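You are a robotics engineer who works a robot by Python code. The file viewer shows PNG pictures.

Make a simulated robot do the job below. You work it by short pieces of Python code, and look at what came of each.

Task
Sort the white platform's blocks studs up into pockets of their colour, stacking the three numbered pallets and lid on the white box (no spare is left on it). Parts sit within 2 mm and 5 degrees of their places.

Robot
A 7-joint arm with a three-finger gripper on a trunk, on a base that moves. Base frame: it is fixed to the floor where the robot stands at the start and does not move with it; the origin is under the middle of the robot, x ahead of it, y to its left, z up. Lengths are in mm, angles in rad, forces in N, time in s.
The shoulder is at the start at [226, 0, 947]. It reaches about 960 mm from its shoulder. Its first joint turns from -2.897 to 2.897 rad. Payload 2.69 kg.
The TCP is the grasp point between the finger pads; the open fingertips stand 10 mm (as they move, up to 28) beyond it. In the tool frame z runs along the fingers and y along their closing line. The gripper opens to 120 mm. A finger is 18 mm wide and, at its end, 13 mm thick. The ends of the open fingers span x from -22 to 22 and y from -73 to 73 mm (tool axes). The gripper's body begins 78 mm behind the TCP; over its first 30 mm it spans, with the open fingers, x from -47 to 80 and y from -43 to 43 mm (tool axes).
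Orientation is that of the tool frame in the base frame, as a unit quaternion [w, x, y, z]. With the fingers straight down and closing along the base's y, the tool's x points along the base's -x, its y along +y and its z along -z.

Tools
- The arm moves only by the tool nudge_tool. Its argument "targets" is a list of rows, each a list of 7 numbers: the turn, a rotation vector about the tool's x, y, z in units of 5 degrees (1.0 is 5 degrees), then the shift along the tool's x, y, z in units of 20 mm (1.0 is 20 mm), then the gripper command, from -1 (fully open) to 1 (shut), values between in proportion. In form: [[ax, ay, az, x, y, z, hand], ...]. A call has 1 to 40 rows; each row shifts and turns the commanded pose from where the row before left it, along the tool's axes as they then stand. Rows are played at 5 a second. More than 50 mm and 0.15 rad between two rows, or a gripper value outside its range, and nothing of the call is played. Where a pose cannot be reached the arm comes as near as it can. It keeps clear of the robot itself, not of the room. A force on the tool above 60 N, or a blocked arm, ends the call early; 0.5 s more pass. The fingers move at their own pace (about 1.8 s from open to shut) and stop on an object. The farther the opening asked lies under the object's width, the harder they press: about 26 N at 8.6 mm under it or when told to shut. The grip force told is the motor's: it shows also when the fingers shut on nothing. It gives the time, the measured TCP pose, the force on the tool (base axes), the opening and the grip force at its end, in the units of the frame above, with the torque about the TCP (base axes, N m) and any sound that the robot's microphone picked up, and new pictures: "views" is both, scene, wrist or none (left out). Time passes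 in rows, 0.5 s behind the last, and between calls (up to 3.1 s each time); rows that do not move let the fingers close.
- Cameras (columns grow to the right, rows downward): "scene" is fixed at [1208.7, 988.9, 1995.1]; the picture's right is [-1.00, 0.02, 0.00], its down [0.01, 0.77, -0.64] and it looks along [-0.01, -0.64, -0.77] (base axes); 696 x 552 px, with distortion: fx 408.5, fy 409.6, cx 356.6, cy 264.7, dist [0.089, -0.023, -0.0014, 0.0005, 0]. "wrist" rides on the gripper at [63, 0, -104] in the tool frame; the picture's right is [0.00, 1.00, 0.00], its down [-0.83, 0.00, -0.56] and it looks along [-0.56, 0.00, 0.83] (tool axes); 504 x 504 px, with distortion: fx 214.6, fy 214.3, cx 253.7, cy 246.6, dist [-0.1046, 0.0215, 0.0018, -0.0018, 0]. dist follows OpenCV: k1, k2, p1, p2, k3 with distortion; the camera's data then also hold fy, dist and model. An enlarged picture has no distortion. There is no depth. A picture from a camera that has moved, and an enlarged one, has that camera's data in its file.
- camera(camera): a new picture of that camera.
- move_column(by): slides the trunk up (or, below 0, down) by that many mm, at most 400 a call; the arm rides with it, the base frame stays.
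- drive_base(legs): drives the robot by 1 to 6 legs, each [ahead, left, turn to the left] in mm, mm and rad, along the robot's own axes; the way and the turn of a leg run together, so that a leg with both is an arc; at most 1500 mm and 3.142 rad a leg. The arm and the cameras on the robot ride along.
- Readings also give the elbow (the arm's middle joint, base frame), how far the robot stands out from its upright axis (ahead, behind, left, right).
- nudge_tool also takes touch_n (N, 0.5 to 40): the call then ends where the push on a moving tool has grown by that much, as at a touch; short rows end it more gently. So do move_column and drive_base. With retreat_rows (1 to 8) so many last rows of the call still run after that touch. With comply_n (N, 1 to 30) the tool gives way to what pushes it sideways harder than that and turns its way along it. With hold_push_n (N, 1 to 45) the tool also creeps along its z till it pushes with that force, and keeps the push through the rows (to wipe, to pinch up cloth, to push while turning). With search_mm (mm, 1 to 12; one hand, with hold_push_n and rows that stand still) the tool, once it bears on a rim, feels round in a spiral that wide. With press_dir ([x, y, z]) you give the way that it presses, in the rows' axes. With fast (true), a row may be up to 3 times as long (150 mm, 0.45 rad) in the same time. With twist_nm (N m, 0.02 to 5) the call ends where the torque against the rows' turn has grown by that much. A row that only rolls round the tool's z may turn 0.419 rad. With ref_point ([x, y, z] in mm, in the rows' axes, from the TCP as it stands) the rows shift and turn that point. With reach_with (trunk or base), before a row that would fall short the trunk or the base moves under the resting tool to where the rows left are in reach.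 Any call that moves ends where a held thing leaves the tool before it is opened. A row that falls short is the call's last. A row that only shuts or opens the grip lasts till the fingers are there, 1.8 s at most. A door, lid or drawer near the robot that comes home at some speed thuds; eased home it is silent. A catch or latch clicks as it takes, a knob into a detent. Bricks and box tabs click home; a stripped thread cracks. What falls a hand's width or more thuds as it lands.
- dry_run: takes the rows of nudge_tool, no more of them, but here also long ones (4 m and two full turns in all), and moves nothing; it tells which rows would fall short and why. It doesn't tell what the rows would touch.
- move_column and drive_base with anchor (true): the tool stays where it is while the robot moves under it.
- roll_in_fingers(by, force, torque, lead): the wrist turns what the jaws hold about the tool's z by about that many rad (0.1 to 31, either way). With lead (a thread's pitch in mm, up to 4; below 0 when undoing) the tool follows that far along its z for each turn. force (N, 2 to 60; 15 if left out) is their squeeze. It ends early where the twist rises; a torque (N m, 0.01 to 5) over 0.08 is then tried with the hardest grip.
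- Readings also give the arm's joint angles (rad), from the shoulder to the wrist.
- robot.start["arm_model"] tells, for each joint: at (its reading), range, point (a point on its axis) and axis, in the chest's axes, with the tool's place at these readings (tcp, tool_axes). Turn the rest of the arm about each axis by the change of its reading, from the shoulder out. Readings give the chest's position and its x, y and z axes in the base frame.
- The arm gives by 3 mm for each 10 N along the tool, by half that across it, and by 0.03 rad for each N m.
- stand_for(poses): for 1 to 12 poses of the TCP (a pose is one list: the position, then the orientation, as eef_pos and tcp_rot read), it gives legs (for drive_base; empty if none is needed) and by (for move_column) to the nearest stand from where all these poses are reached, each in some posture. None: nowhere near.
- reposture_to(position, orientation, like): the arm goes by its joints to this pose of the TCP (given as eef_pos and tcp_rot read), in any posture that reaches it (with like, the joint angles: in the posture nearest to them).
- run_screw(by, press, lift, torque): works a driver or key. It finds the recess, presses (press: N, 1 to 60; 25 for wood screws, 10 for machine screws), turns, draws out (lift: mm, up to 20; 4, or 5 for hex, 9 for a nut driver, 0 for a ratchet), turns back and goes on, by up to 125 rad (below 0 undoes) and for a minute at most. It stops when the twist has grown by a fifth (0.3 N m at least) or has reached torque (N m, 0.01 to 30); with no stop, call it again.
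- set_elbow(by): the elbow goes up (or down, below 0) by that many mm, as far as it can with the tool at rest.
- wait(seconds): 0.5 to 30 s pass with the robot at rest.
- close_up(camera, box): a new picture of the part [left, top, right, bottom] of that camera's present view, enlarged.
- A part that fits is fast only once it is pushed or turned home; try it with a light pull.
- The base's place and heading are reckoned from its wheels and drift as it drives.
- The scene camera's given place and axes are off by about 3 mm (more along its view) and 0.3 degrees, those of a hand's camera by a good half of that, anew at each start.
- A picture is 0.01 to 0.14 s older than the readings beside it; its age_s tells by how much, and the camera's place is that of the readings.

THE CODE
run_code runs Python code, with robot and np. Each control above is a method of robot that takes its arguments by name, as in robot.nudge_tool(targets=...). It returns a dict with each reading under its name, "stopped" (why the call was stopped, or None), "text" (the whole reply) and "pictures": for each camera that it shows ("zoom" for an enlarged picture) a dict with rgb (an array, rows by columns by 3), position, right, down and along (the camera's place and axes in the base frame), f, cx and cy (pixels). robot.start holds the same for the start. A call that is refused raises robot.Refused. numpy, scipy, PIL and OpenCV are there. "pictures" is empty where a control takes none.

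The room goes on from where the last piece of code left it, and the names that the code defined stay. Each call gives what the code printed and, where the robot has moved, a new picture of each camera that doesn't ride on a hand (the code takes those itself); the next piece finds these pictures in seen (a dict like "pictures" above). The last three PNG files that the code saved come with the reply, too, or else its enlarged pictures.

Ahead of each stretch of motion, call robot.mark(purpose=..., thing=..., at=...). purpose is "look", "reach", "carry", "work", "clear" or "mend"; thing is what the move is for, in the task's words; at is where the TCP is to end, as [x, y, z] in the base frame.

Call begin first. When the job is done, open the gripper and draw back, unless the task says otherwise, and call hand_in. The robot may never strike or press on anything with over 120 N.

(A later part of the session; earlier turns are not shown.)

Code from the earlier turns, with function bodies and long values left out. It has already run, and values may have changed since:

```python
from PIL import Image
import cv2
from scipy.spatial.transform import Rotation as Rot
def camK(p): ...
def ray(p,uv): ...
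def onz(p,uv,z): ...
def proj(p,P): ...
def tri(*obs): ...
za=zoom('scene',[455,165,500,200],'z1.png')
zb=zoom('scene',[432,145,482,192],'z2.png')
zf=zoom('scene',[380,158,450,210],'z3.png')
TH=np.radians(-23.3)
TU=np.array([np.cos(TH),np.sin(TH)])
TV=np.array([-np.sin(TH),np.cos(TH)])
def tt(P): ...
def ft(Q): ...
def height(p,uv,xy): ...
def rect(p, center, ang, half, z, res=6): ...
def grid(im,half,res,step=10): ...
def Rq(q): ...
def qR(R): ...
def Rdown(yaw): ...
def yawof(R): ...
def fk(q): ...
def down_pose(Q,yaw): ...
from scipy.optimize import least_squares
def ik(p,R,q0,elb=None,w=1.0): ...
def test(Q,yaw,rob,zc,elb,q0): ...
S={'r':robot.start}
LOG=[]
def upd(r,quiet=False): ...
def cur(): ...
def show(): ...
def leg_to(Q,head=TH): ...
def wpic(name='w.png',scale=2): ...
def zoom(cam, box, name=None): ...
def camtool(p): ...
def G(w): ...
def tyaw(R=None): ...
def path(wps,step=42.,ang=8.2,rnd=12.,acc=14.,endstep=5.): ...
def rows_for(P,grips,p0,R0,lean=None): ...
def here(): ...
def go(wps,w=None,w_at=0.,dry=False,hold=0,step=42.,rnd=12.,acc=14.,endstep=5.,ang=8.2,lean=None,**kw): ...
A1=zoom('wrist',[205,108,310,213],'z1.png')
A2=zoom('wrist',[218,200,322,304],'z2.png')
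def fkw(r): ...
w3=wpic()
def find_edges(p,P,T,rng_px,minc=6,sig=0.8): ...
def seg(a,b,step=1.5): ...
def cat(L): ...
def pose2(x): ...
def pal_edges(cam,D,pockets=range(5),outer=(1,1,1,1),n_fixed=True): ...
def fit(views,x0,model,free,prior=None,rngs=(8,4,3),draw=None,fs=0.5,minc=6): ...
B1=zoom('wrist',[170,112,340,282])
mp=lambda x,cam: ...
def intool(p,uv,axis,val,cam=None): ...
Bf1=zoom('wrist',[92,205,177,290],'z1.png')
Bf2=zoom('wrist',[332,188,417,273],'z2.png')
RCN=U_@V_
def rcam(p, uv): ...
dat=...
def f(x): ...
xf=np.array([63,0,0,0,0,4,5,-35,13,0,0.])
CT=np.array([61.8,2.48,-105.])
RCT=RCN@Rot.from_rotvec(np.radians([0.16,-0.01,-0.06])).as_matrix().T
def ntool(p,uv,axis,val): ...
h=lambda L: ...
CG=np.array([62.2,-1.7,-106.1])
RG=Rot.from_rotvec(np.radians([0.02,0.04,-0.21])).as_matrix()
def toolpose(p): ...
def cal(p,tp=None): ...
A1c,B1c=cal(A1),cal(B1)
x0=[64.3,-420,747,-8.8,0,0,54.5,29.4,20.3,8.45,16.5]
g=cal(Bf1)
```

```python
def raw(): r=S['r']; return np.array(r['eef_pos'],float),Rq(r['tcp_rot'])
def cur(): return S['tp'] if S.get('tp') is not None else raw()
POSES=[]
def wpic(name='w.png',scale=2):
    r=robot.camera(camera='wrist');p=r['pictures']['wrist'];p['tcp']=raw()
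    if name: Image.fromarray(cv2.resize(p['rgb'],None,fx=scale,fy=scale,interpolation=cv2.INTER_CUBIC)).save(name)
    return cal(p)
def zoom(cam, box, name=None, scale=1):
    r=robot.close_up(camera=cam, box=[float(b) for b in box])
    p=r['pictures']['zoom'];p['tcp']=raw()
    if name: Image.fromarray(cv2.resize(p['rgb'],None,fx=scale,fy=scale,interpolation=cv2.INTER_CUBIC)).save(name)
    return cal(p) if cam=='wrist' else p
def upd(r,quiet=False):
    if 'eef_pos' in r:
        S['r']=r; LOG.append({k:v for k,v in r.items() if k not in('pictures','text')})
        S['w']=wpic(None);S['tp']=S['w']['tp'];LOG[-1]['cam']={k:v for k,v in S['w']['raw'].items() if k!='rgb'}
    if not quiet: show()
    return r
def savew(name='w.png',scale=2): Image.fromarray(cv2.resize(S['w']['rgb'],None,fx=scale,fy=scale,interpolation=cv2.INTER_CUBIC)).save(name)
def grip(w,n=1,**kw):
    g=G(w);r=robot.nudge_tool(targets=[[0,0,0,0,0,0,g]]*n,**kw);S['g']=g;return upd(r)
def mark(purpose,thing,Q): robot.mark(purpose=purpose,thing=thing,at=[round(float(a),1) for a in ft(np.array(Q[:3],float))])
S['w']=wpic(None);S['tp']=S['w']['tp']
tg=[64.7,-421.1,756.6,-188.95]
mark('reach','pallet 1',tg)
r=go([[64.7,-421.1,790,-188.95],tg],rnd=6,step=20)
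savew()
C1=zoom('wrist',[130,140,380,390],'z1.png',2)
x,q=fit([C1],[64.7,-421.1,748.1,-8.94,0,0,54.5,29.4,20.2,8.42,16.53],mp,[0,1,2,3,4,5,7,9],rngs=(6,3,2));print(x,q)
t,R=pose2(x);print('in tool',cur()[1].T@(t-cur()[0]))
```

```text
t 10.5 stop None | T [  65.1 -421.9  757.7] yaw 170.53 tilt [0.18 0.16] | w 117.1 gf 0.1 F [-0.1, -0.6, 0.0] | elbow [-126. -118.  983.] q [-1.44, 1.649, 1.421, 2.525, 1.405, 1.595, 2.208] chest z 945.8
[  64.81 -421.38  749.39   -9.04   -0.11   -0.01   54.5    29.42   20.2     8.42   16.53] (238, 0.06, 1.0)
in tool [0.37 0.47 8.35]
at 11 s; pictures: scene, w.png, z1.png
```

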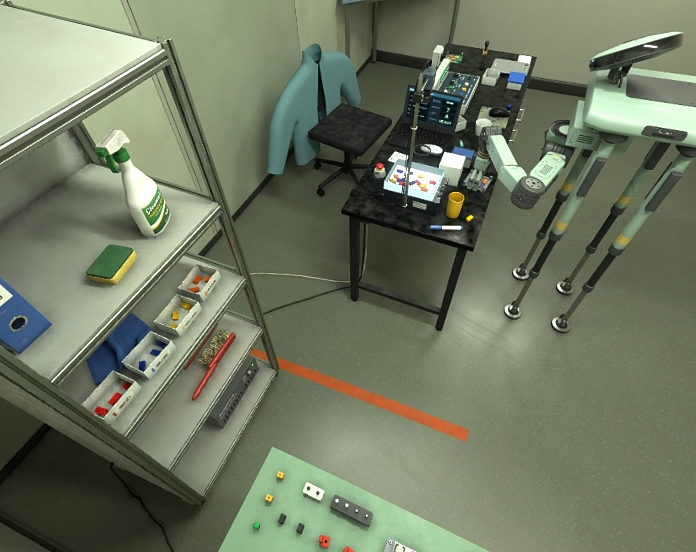

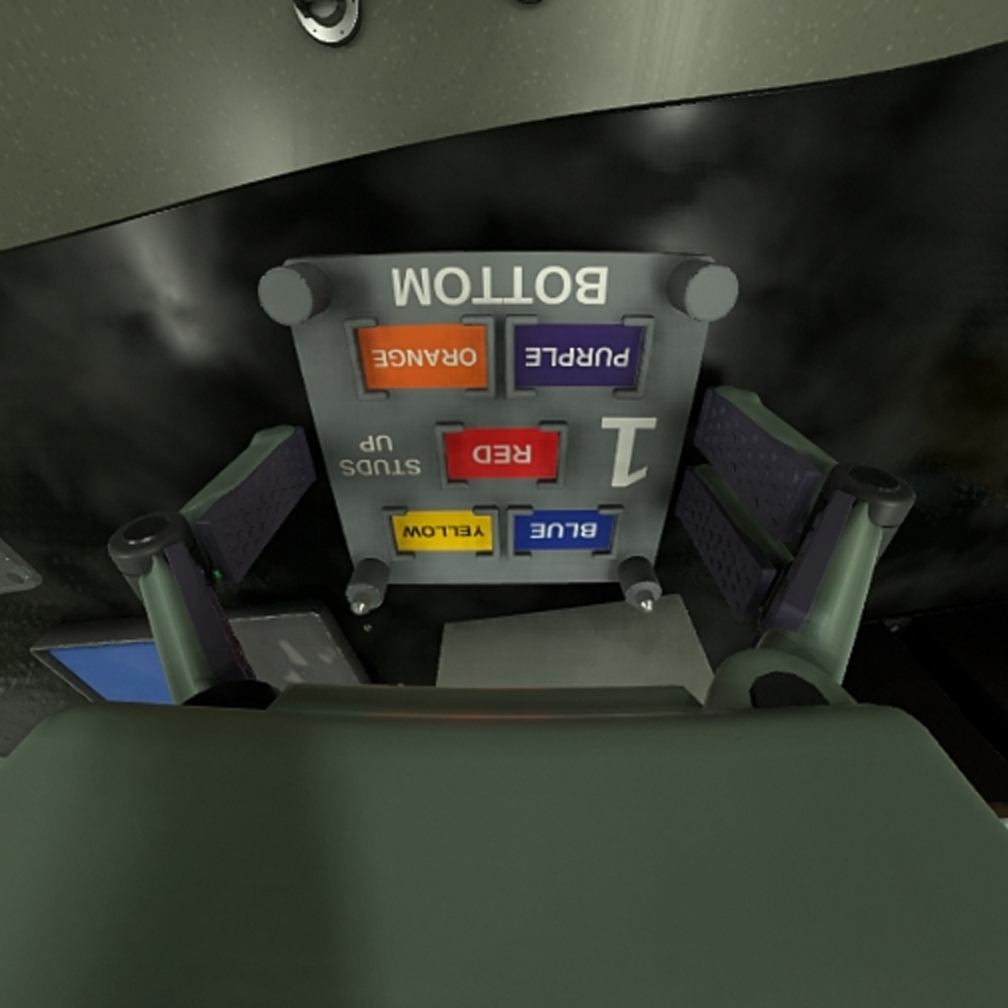

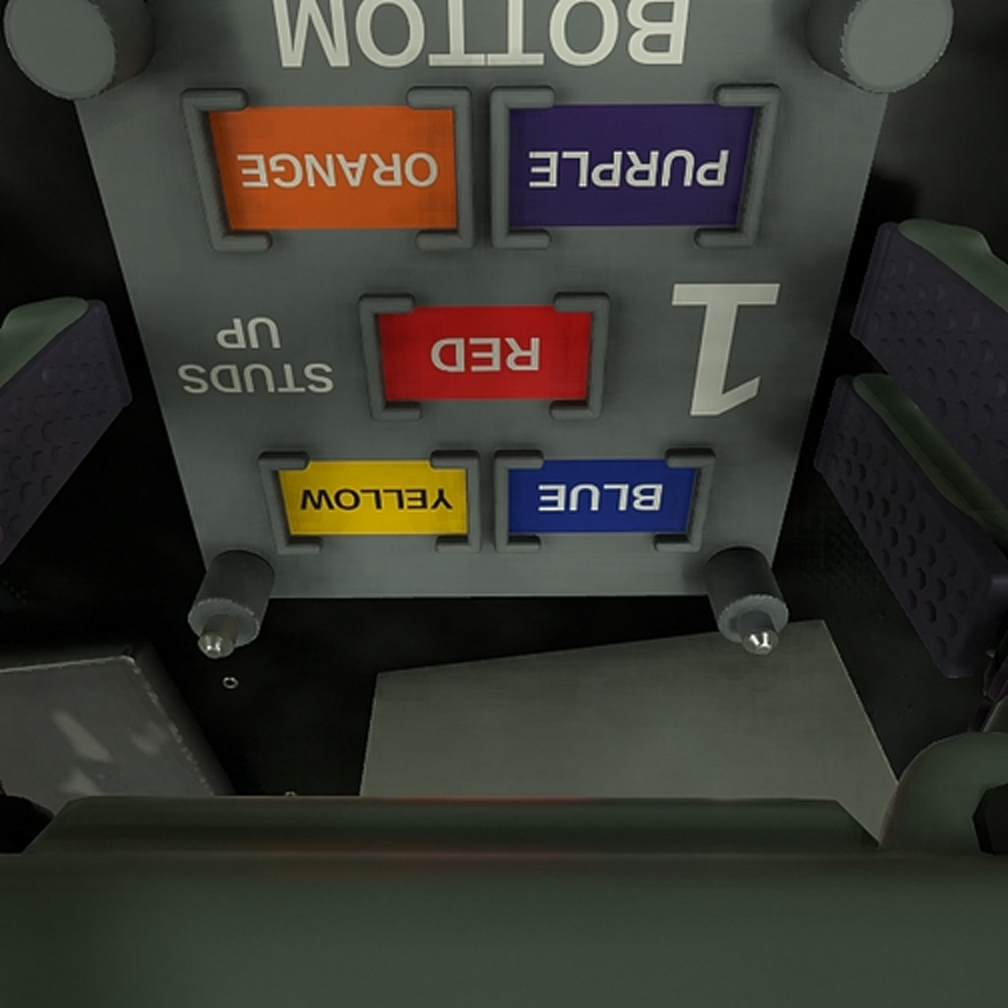

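```python
r=grip(101)
C2=zoom('wrist',[130,120,380,370],'z1.png',2)
D0=[54.5,29.42,20.2,8.42,16.53]
x,q=fit([C2],[64.8,-421.4,749.4,-9,0,0]+D0,lambda x,c:pal_edges(c,x[6:11],outer=(1,1,0,0)),[0,1,2,3,4,5],rngs=(6,3,2));print(x,q)
t,R=pose2(x);print('in tool',cur()[1].T@(t-cur()[0]),np.degrees(Rot.from_matrix(cur()[1].T@R@np.diag([-1,1,-1])).as_rotvec()))
Cf=zoom('wrist',[105,200,190,285],'z2.png',2)
```

```text
t 11.7 stop None | T [  65.  -422.1  758. ] yaw 170.53 tilt [0.19 0.15] | w 108.0 gf 15.4 F [-0.5, -0.3, 0.3] | elbow [-126. -118.  983.] q [-1.44, 1.649, 1.421, 2.525, 1.405, 1.595, 2.208] chest z 945.9
[  64.35 -422.16  749.49   -9.36   -0.09    0.1    54.5    29.42   20.2     8.42   16.53] (178, 0.07, 1.0)
in tool [ 0.6  -0.24  8.55] [ 0.36  0.11 -0.12]
at 12 s; pictures: scene, z1.png, z2.png
```

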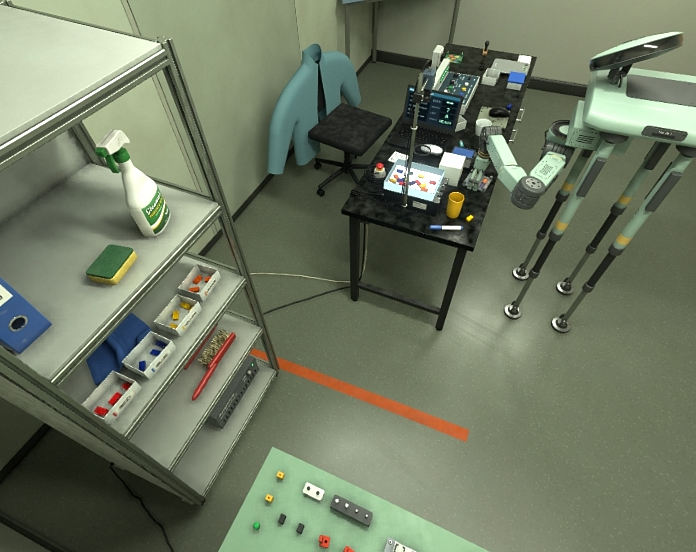

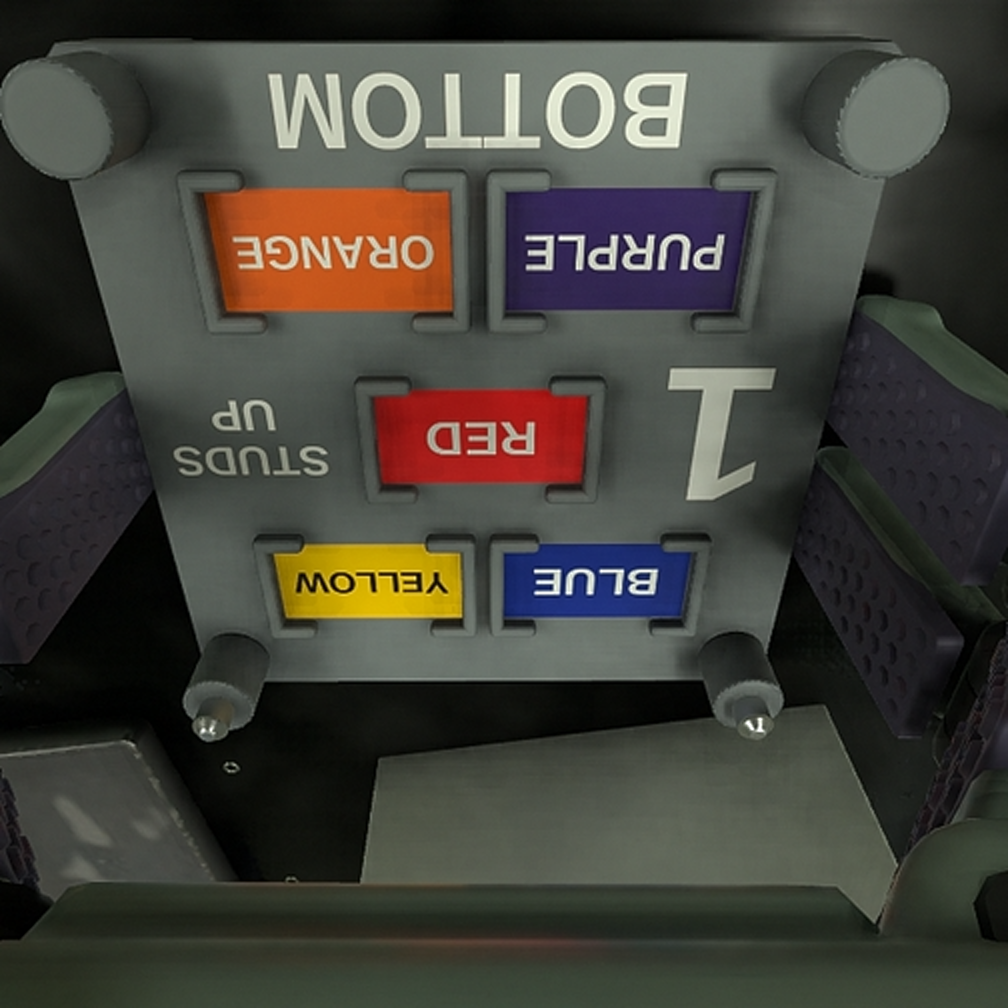

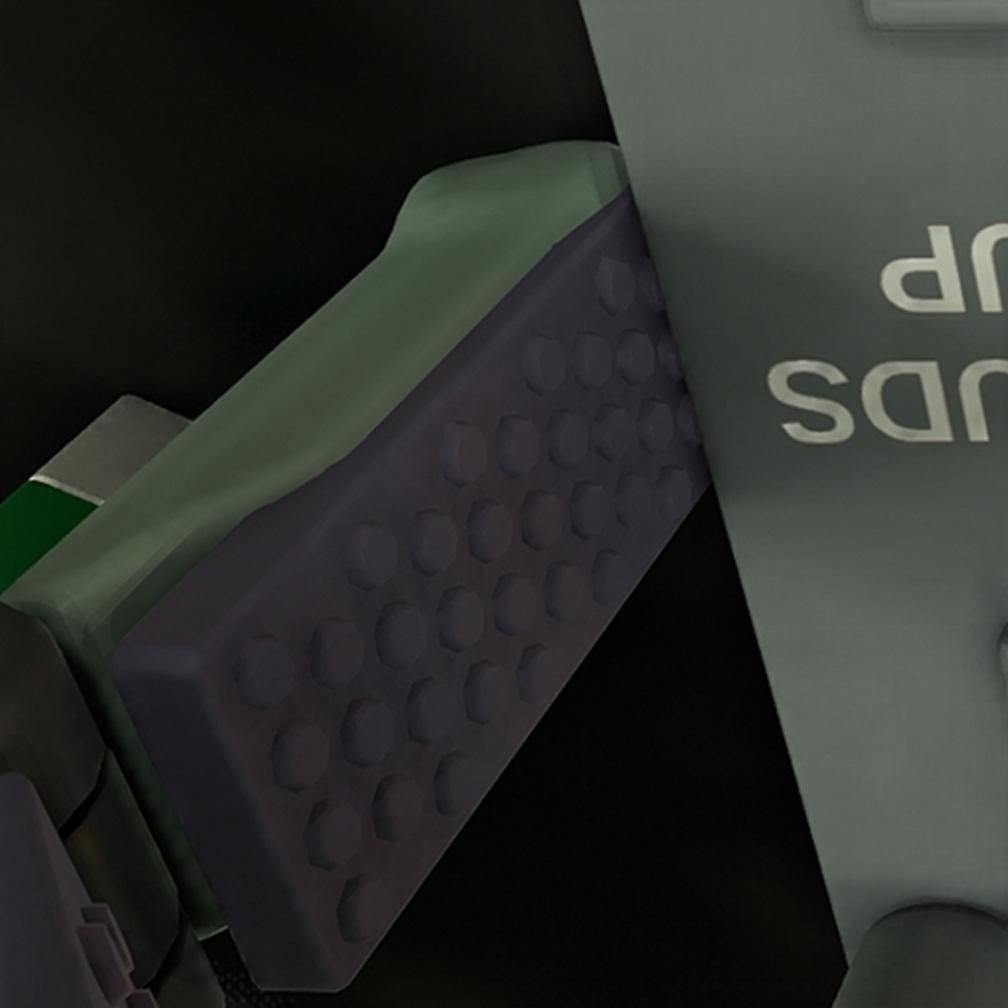

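```python
print(ntool(Cf,h([(263,671),(300,755),(333,833),(366,907)]),1,-55.05),ntool(Bf1,h([(244,675),(284,758),(323,836),(358,911)]),1,-59.6))
mark('carry','pallet 1',[197,-409.5,857])
r=go([[65,-421,850,-186],[72,-418,880,-182],[100,-412,888,-179.4]],step=35)
savew()
def box_edges(x,cam,which):
    a=x[6]/2;L=[]
    E={'far':((a,-a+3,0),(a,a-3,0)),'near':((-a,-a+3,0),(-a,a-3,0)),'L':((-a+3,a,0),(a-3,a,0)),'R':((-a+3,-a,0),(a-3,-a,0)),
       'Lf':((10,a,0),(a-3,a,0)),'Rf':((10,-a,0),(a-3,-a,0)),'bot':((-a,-a+3,-2*a),(-a,a-3,-2*a)),'vL':((-a,a,-2*a+3),(-a,a,-3)),'vR':((-a,-a,-2*a+3),(-a,-a,-3)),
       'vLl':((-a,a,-2*a+3),(-a,a,-a)),'vRl':((-a,-a,-2*a+3),(-a,-a,-a))}
    o=[]
    for k in which:
        A,B=np.array(E[k],float);o.append((A+np.linspace(0,1,30)[:,None]*(B-A),np.tile((B-A)/np.linalg.norm(B-A),(30,1))))
    return cat(o)
xb,q=fit([cal(A2)],[197,-409.5,839,0.6,0,0,100],lambda x,c:box_edges(x,c,['far','near','L','R','bot','vL','vR']),[0,1,2,3,4,5],rngs=(6,3,2));print(xb,q)
```

```text
[[  6.26 -55.05 -30.46]
 [  1.95 -55.05 -30.39]
 [ -2.19 -55.05 -30.4 ]
 [ -6.4  -55.05 -30.32]] [[  6.38 -59.6  -34.74]
 [  2.2  -59.6  -34.76]
 [ -1.98 -59.6  -34.72]
 [ -6.1  -59.6  -34.79]]
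t 13.5 stop None | T [  98.5 -410.6  888.1] yaw -179.14 tilt [-0.1   0.05] | w 108.0 gf 14.8 F [0.8, 0.3, -0.5] | elbow [-120. -133. 1049.] q [-1.401, 1.817, 1.122, 2.285, 1.084, 1.731, 2.143] chest z 946.9
[ 196.3  -409.68  840.03    0.57   -0.21   -0.33  100.  ] (180, 0.1, 1.0)
at 14 s; pictures: scene, w.png
```

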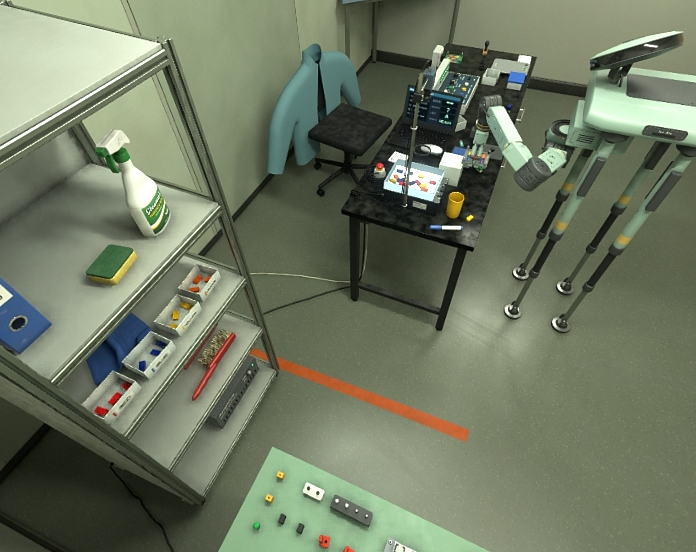

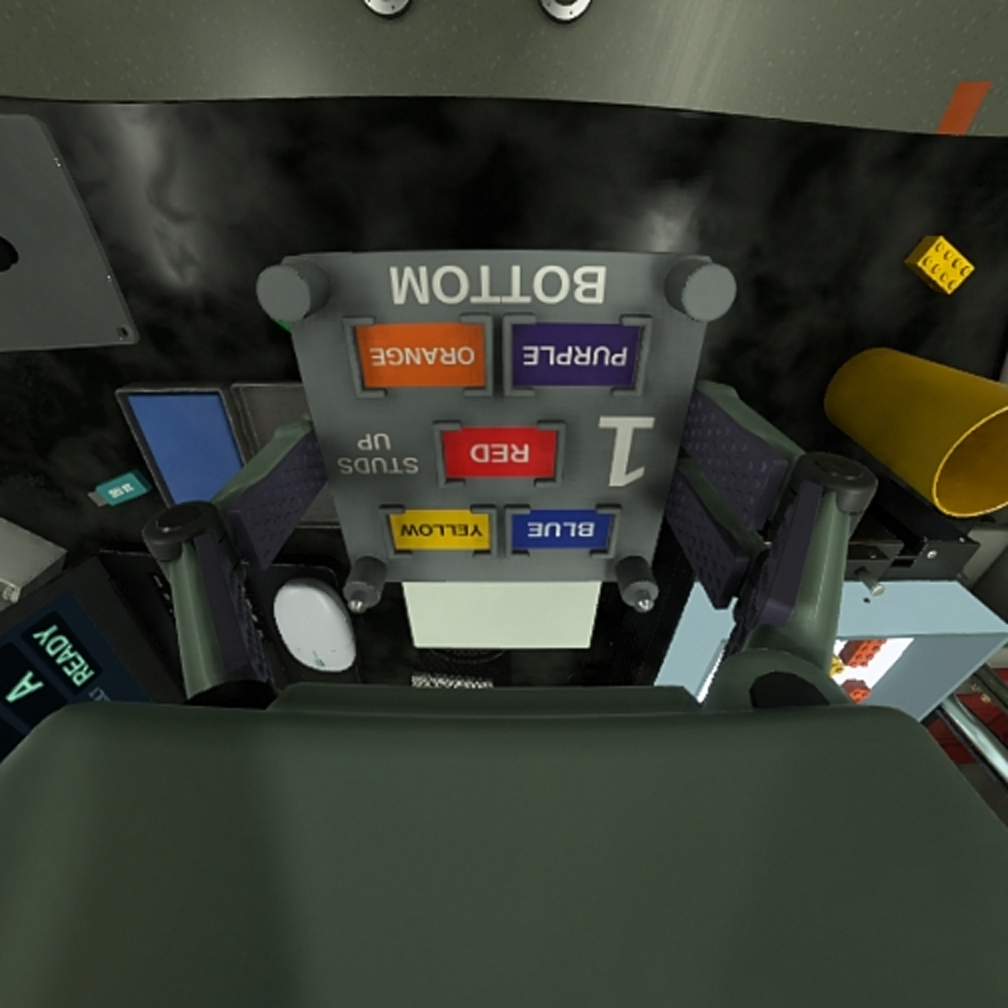

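```python
E1=zoom('wrist',[190,235,310,355])
xb2,q=fit([E1],[196.3,-409.7,840,0.57,0,0,100],lambda x,c:box_edges(x,c,['far','Lf','Rf']),[0,1,2,3],rngs=(10,4,2),draw='z1.png');print(xb2,q)
print(fit([E1],[196.3,-409.7,840,0.57,0,0,100],lambda x,c:box_edges(x,c,['far','Lf','Rf']),[0,1,3],rngs=(10,4,2)))
def topose(t,R):
    yaw=np.arctan2(R[1,0],R[0,0]);rv=np.degrees(Rot.from_matrix(R@Rot.from_euler('z',yaw).as_matrix().T).as_rotvec())
    return np.r_[tt(t),(np.degrees(yaw-TH)+180)%360-180,rv[:2]]
def intl(x):
    t,R=pose2(x);p,Rt=cur();return Rt.T@(t-p),Rt.T@R
def fromtl(H): p,Rt=cur();return topose(p+Rt@H[0],Rt@H[1])
H=(np.array([0.6,-0.24,8.55]),np.diag([-1,1,-1.]))
C3=zoom('wrist',[130,120,380,370])
x,q=fit([C3],list(fromtl(H))+D0,lambda x,c:pal_edges(c,x[6:11],outer=(1,1,0,0)),[0,1,2,3,4,5],rngs=(6,3,2));print(x,q)
H=intl(x);print(H[0],np.degrees(Rot.from_matrix(H[1]@np.diag([-1,1,-1])).as_rotvec()))
zs=zoom('scene',[455,135,505,175],'z2.png')
```

```text
[ 194.82 -409.92  840.41    0.66    0.      0.    100.  ] (90, 0.04, 1.0)
(array([ 195.37, -409.84,  840.  ,    0.69,    0.  ,    0.  ,  100.  ]), (90, 0.15, 1.0))
[  97.84 -410.88  879.59    0.98   -0.21    0.43   54.5    29.42   20.2     8.42   16.53] (178, 0.08, 1.0)
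[ 0.63 -0.25  8.5 ] [ 0.37  0.2  -0.12]
at 14 s; pictures: z1.png, z2.png
```

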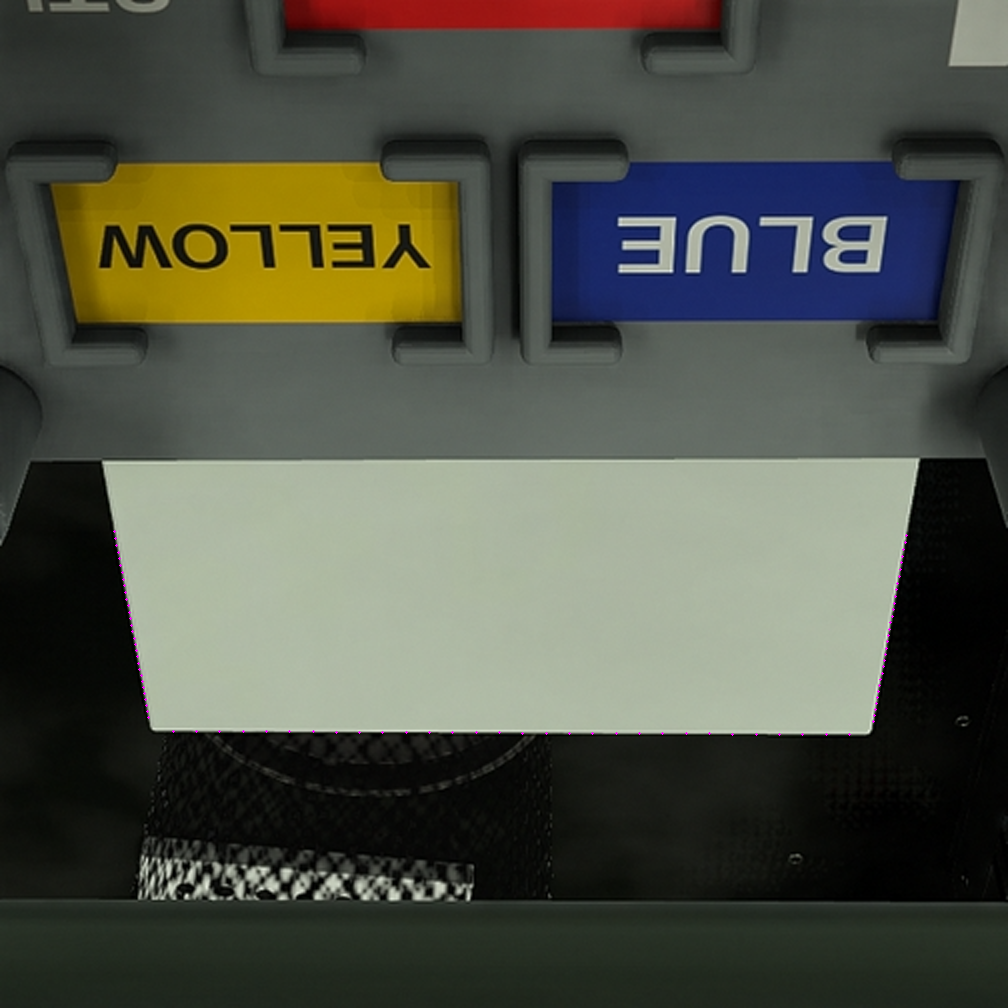

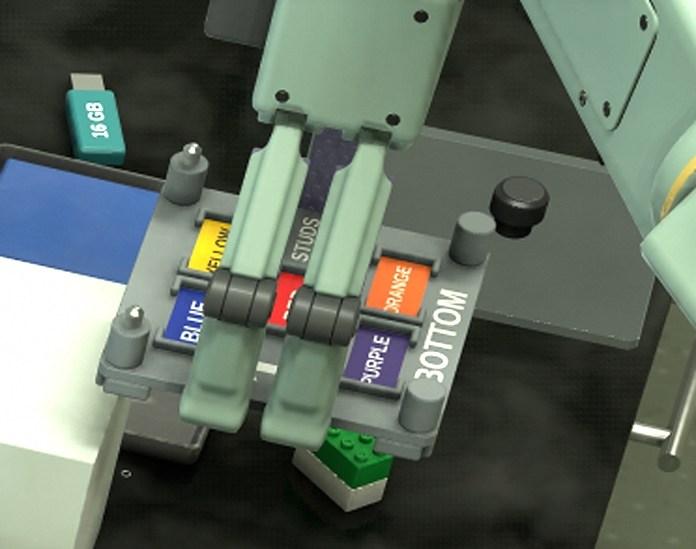

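```python
mark('carry','pallet 1',[196,-409.55,853])
r=go([[185,-409.6,880,-179.5],[196.0,-409.55,874,-179.5],[196.0,-409.55,862,-179.5]],step=30,rnd=6)
savew()
print(fromtl(H))
E2=zoom('wrist',[170,90,335,255],'z1.png',2)
zs=zoom('scene',[432,143,474,180],'z2.png')
```

```text
t 15.2 stop None | T [ 197.2 -409.   862.5] yaw -179.66 tilt [0.12 0.06] | w 108.0 gf 15.9 F [-1.2, 0.2, -0.7] | elbow [ -53. -160. 1041.] q [-1.206, 1.812, 1.302, 2.025, 1.236, 1.7, 2.258] chest z 946.3
[ 196.55 -409.19  854.      0.46   -0.2     0.22]
at 15 s; pictures: scene, w.png, z1.png, z2.png
```

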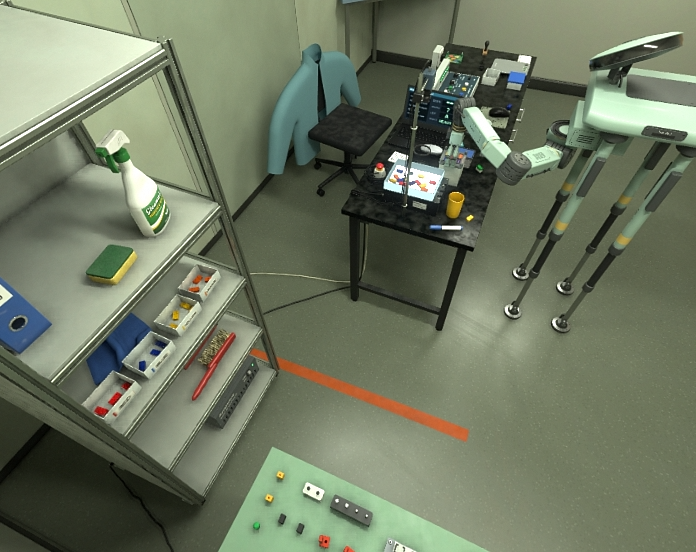

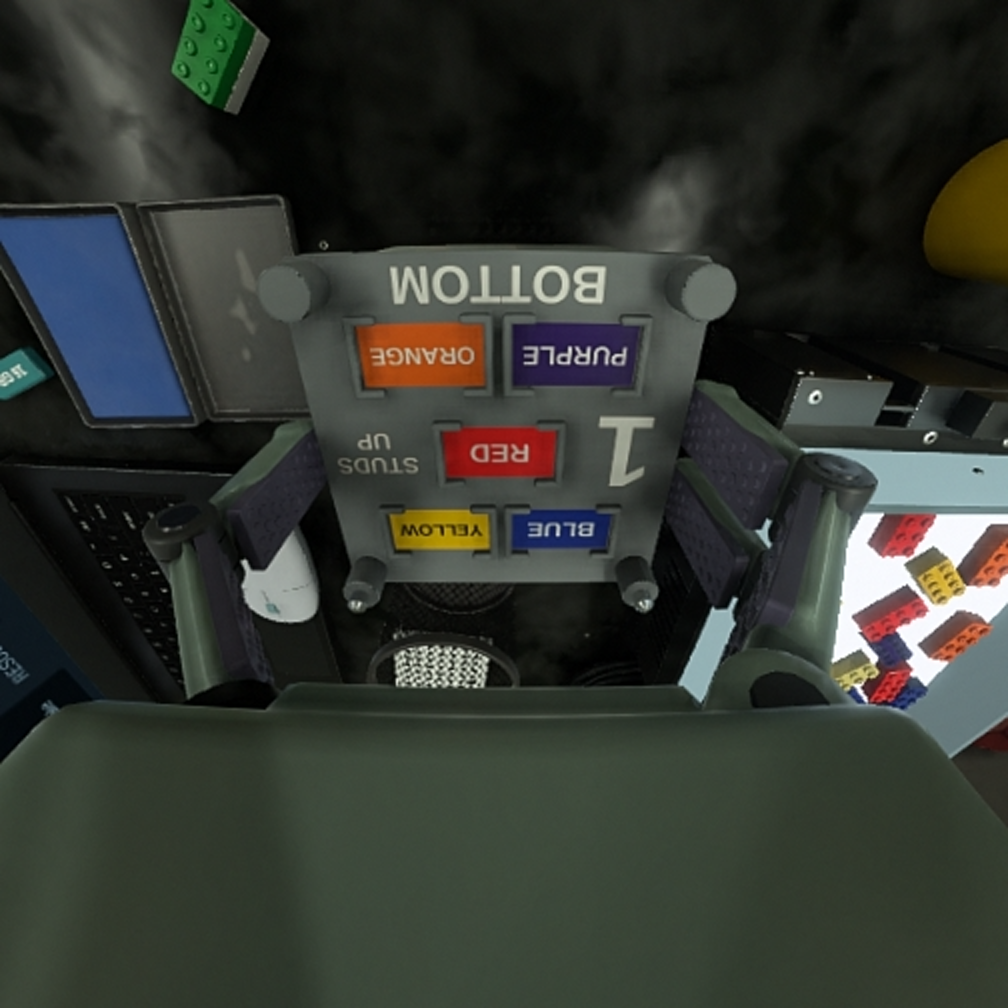

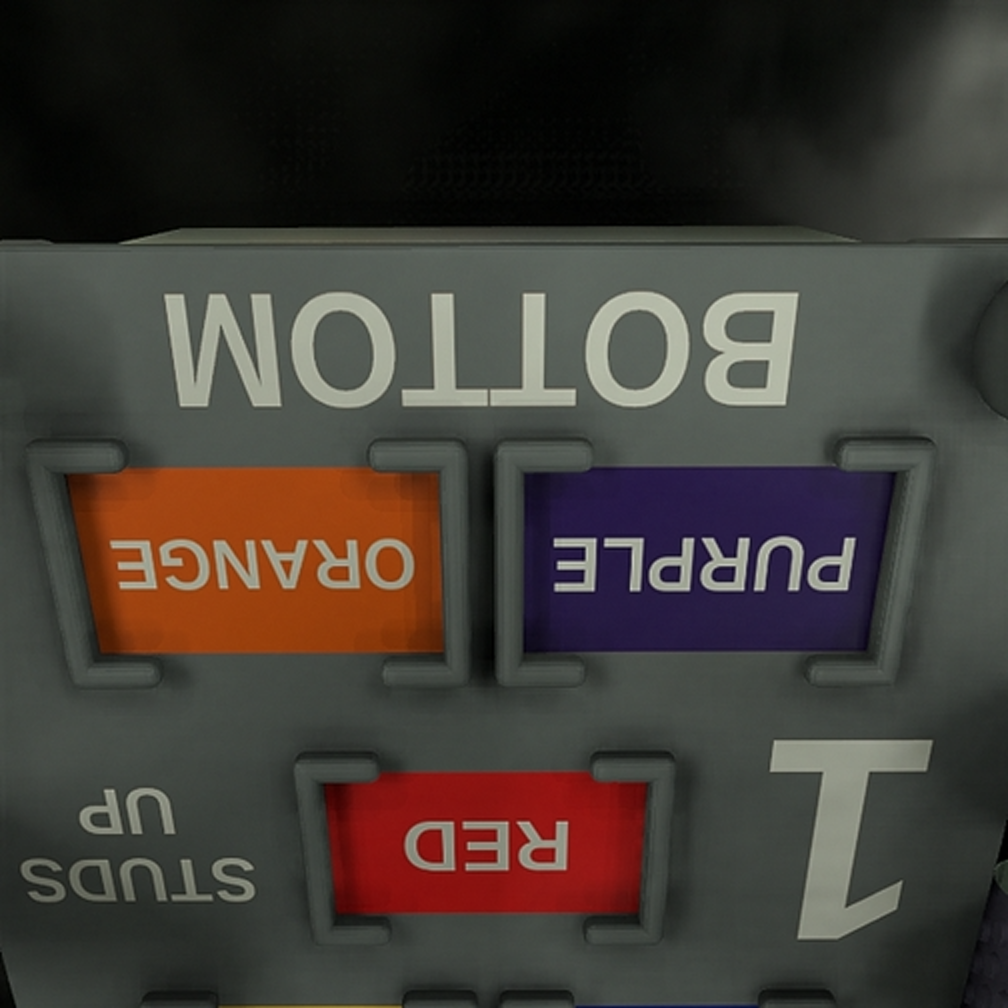

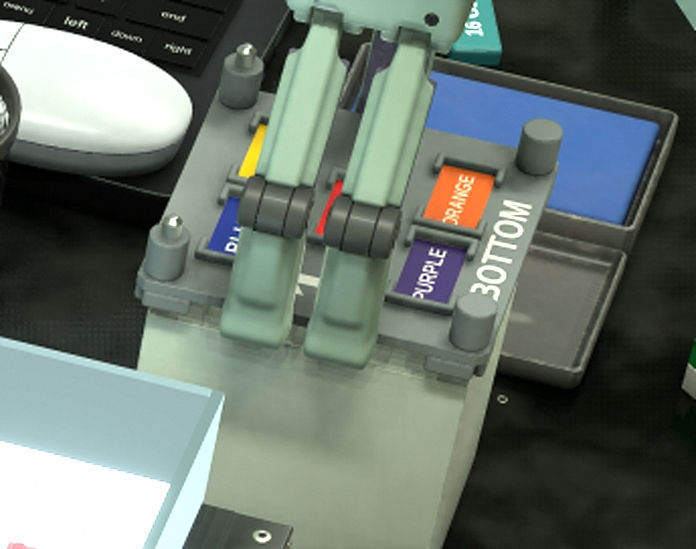

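```python
def bx(x,cam):
    a=50;o=[]
    for A,B in [((-a,-a+3,-100),(-a,a-3,-100)),((-a,a,-97),(-a,a,-70)),((-a,-a,-97),(-a,-a,-70))]:
        A=np.array(A,float);B=np.array(B,float);o.append((A+np.linspace(0,1,30)[:,None]*(B-A),np.tile((B-A)/np.linalg.norm(B-A),(30,1))))
    return cat(o)
E3=zoom('wrist',[185,70,315,200])
for free in ([0,1,3],[0,1,2,3]):
    print(fit([E3],[195.4,-409.8,840.2,0.63,0,0,100],bx,free,rngs=(4,3,2),minc=3,draw='z1.png'))
print(tt(onz(E2,h([(178,228),(803,227)]),740.2)))
print(fromtl(H))
F0=zoom('wrist',[395,235,504,360],'z2.png',2)
```

```text
(array([ 196.03, -409.81,  840.2 ,    0.6 ,    0.  ,    0.  ,  100.  ]), (90, 0.16, 1.0))
(array([  4584.63, -20823.85, -87064.26,      4.39,      0.  ,      0.  ,    100.  ]), (90, 0.0, 1.0))
[[ 146.52 -460.24  740.2 ]
 [ 145.68 -360.    740.2 ]]
[ 196.55 -409.19  854.      0.46   -0.2     0.22]
at 15 s; pictures: z1.png, z2.png
```

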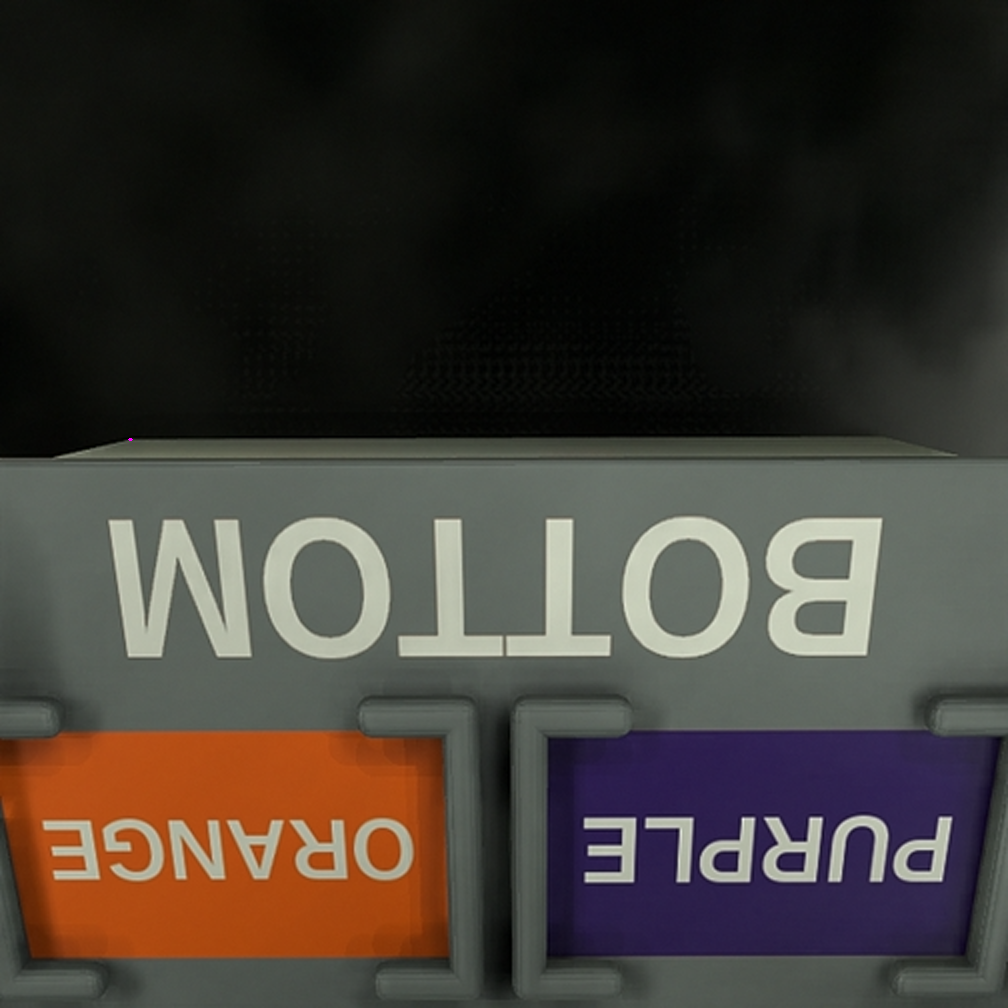

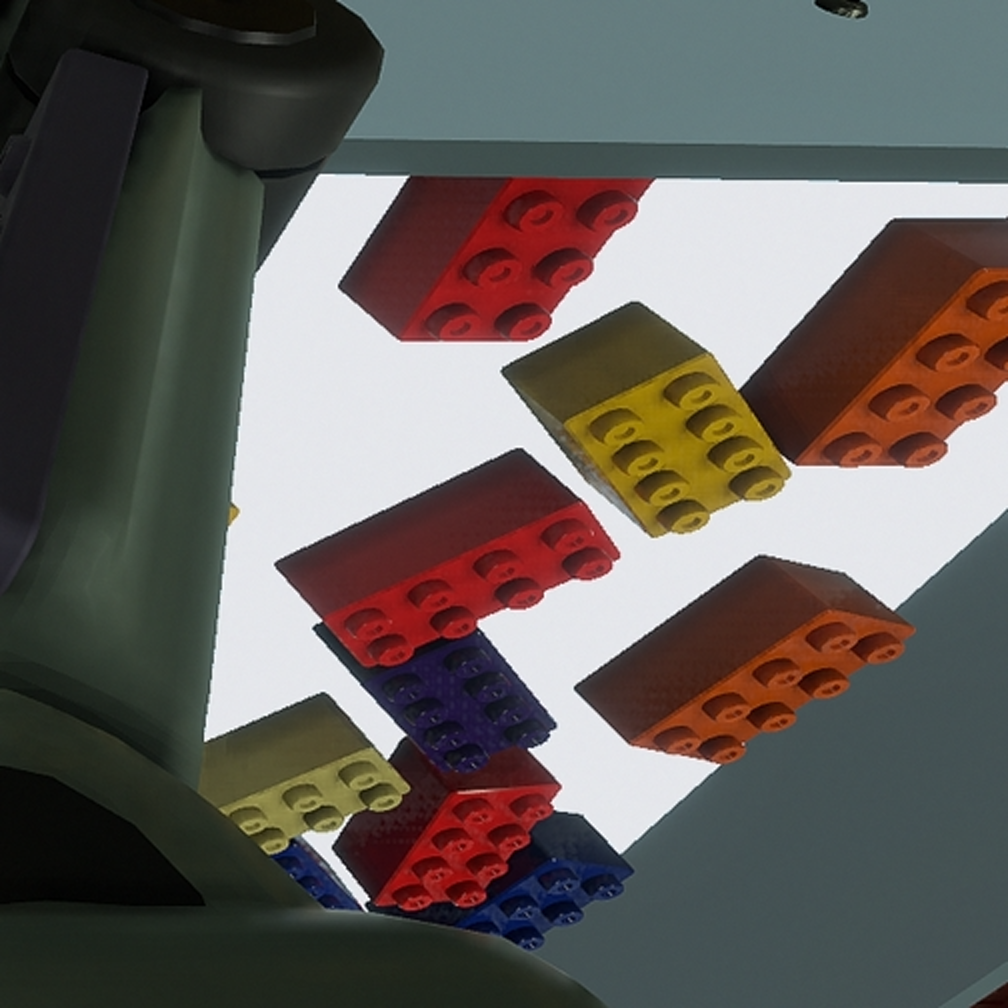

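```python
def rel(d,dyaw=0,n=None,w=None,hold=0,**kw):
    """straight move by d=[du,dv,dz] (table axes), keeping the tilt"""
    p,R=cur();D=np.r_[d[0]*TU+d[1]*TV,d[2]];n=n or max(1,int(np.ceil(np.linalg.norm(D)/8)))
    return steps([list(np.array(d)/n)+[dyaw/n]]*n,w=w,hold=hold,**kw)
def steps(L,w=None,hold=0,**kw):
    p,R=cur();rows=[];g=S['g'] if w is None else G(w)
    for d in L:
        D=np.r_[d[0]*TU+d[1]*TV,d[2]];Rn=Rot.from_euler('z',np.radians(d[3])).as_matrix()@R
        if len(d)>4: g=G(d[4])
        rows.append([float(a) for a in np.r_[np.degrees(Rot.from_matrix(R.T@Rn).as_rotvec())/5,R.T@D/20,g]]);R=Rn
    rows+=[[0,0,0,0,0,0,g]]*hold
    r=robot.nudge_tool(targets=rows,**kw);S['g']=g;upd(r);S['yaw']=here()[3];return r
r=steps([[-0.5,-0.5,-3,0.15]]+[[0,0,-2,0]]*5,touch_n=4)
print(fromtl(H));print(r['text'])
zs=zoom('scene',[432,143,474,180],'z2.png')
```

```text
t 17.1 stop stopped in row 6: the force on the tool changed by as much as was asked; the commanded pose now lies on the row's line, as far along as the tool got | T [ 196.8 -410.1  852. ] yaw -179.66 tilt [0.15 0.07] | w 108.0 gf 15.8 F [-0.3, 0.1, 0.8] | elbow [ -56. -157. 1036.] q [-1.206, 1.799, 1.321, 2.04, 1.255, 1.684, 2.251] chest z 946.3
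   >> stopped in row 6: the force on the tool changed by as much as was asked; the commanded pose now lies on the row's line, as far along as the tool got
[ 196.18 -410.38  843.51    0.46   -0.19    0.18]
time: 17.1
eef_pos: [732.1, -573.5, 853.1]
tcp_rot: [0.001, 0.199, 0.98, 0.001]
contact_force: [-0.3, 0.1, 0.8]
torque: [0.03, -0.02, -0.03]
width: 108.0
gripper_force: 15.8
joint angles: [-1.206, 1.799, 1.321, 2.04, 1.255, 1.684, 2.251]
elbow: [600.2, -240.4, 1035.7]
joints allow a turn about the tool's z of: [0.698, -1.92]
trunk travel left (down, up): [-523.0, 90.0]
robot x, y, heading: [124.9, -375.7, -0.411]
stands out: [686.0, 306.0, 385.0, 306.0]
chest position: [241.7, -424.4, 946.3]
chest axes: [[0.9162, -0.4008, 0.0], [0.4008, 0.9162, 0.0], [0.0, 0.0, 1.0]]
stopped in row 6: the force on the tool changed by as much as was asked; the commanded pose now lies on the row's line, as far along as the tool got
at 17 s; pictures: scene, z2.png
```

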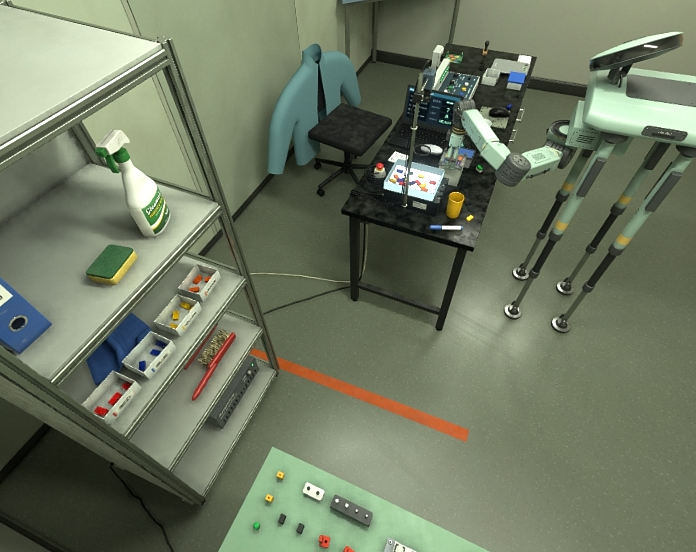

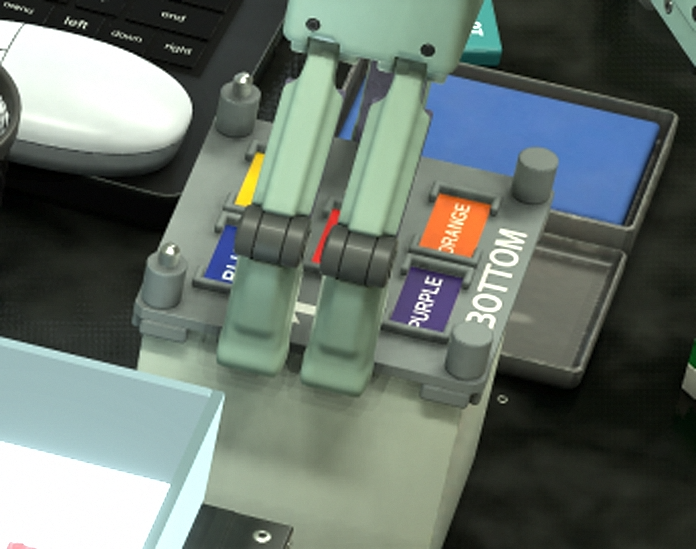

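```python
BOX=np.array([196.05,-409.7,840.1,0.6,0,0])
def P3(x,pts): t,R=pose2(x);return np.array(pts,float)@R.T+t
# tie the scene camera to the present odometry frame by the box and the pallet's first place
PAL0=np.array([64.8,-421.3,749.0,-9,0,0])
cor=[(zb,(207,83),P3(BOX,[(50,-50,0)])[0]),(zb,(448,135),P3(BOX,[(-50,-50,0)])[0]),(zb,(392,282),P3(BOX,[(-50,50,0)])[0]),(zb,(144,225),P3(BOX,[(50,50,0)])[0]),(zb,(347,480),P3(BOX,[(-50,50,-100)])[0]),(za,(347,254),P3(PAL0,[(0,0,0)])[0])]
def scal(p,x=None):
    x=SX if x is None else x;q=dict(p);q['position']=np.array(p['position'])+x[:3];return q
s=least_squares(lambda x:np.r_[np.concatenate([proj(scal(p,x),P)-uv for p,uv,P in cor]),x/20],np.zeros(3));SX=s.x;print(SX,s.fun)
zfc=scal(zf)
# studs / corners seen in both
print(tt(tri((zfc,(563,250)),(cal(F0),(0,0)))[0]) if False else '')
for a,b in [((486,252),(402,341)),((404,320),(794,464)),((410,268),(622,556)),((391,286),(655,537))]:
    P,e=tri((zfc,a),(F0,h(b)));print(tt(P),e)
cF=ft(np.array([320,-217,0.]))
im=np.concatenate([grid(rect(zfc,cF,TH-np.pi/2,125,829,4),125,4,20),grid(rect(F0,cF,TH-np.pi/2,125,829,4),125,4,20)],1)
Image.fromarray(im).save('z1.png')
```

```text
[-1.72 22.05 19.9 ] [-0.9  -2.08  2.57  1.16  3.7  -0.64  0.31 -2.38  0.4   2.46 -4.74  1.18 -0.09  1.1   0.99]

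[ 258.6  -233.26  831.86] [1.11, 1.11]
[ 278.78 -173.09  832.82] [0.81, 0.81]
[ 285.19 -198.68  841.32] [1.61, 1.61]
[ 289.22 -188.04  836.61] [0.16, 0.16]
at 17 s; pictures: z1.png
```

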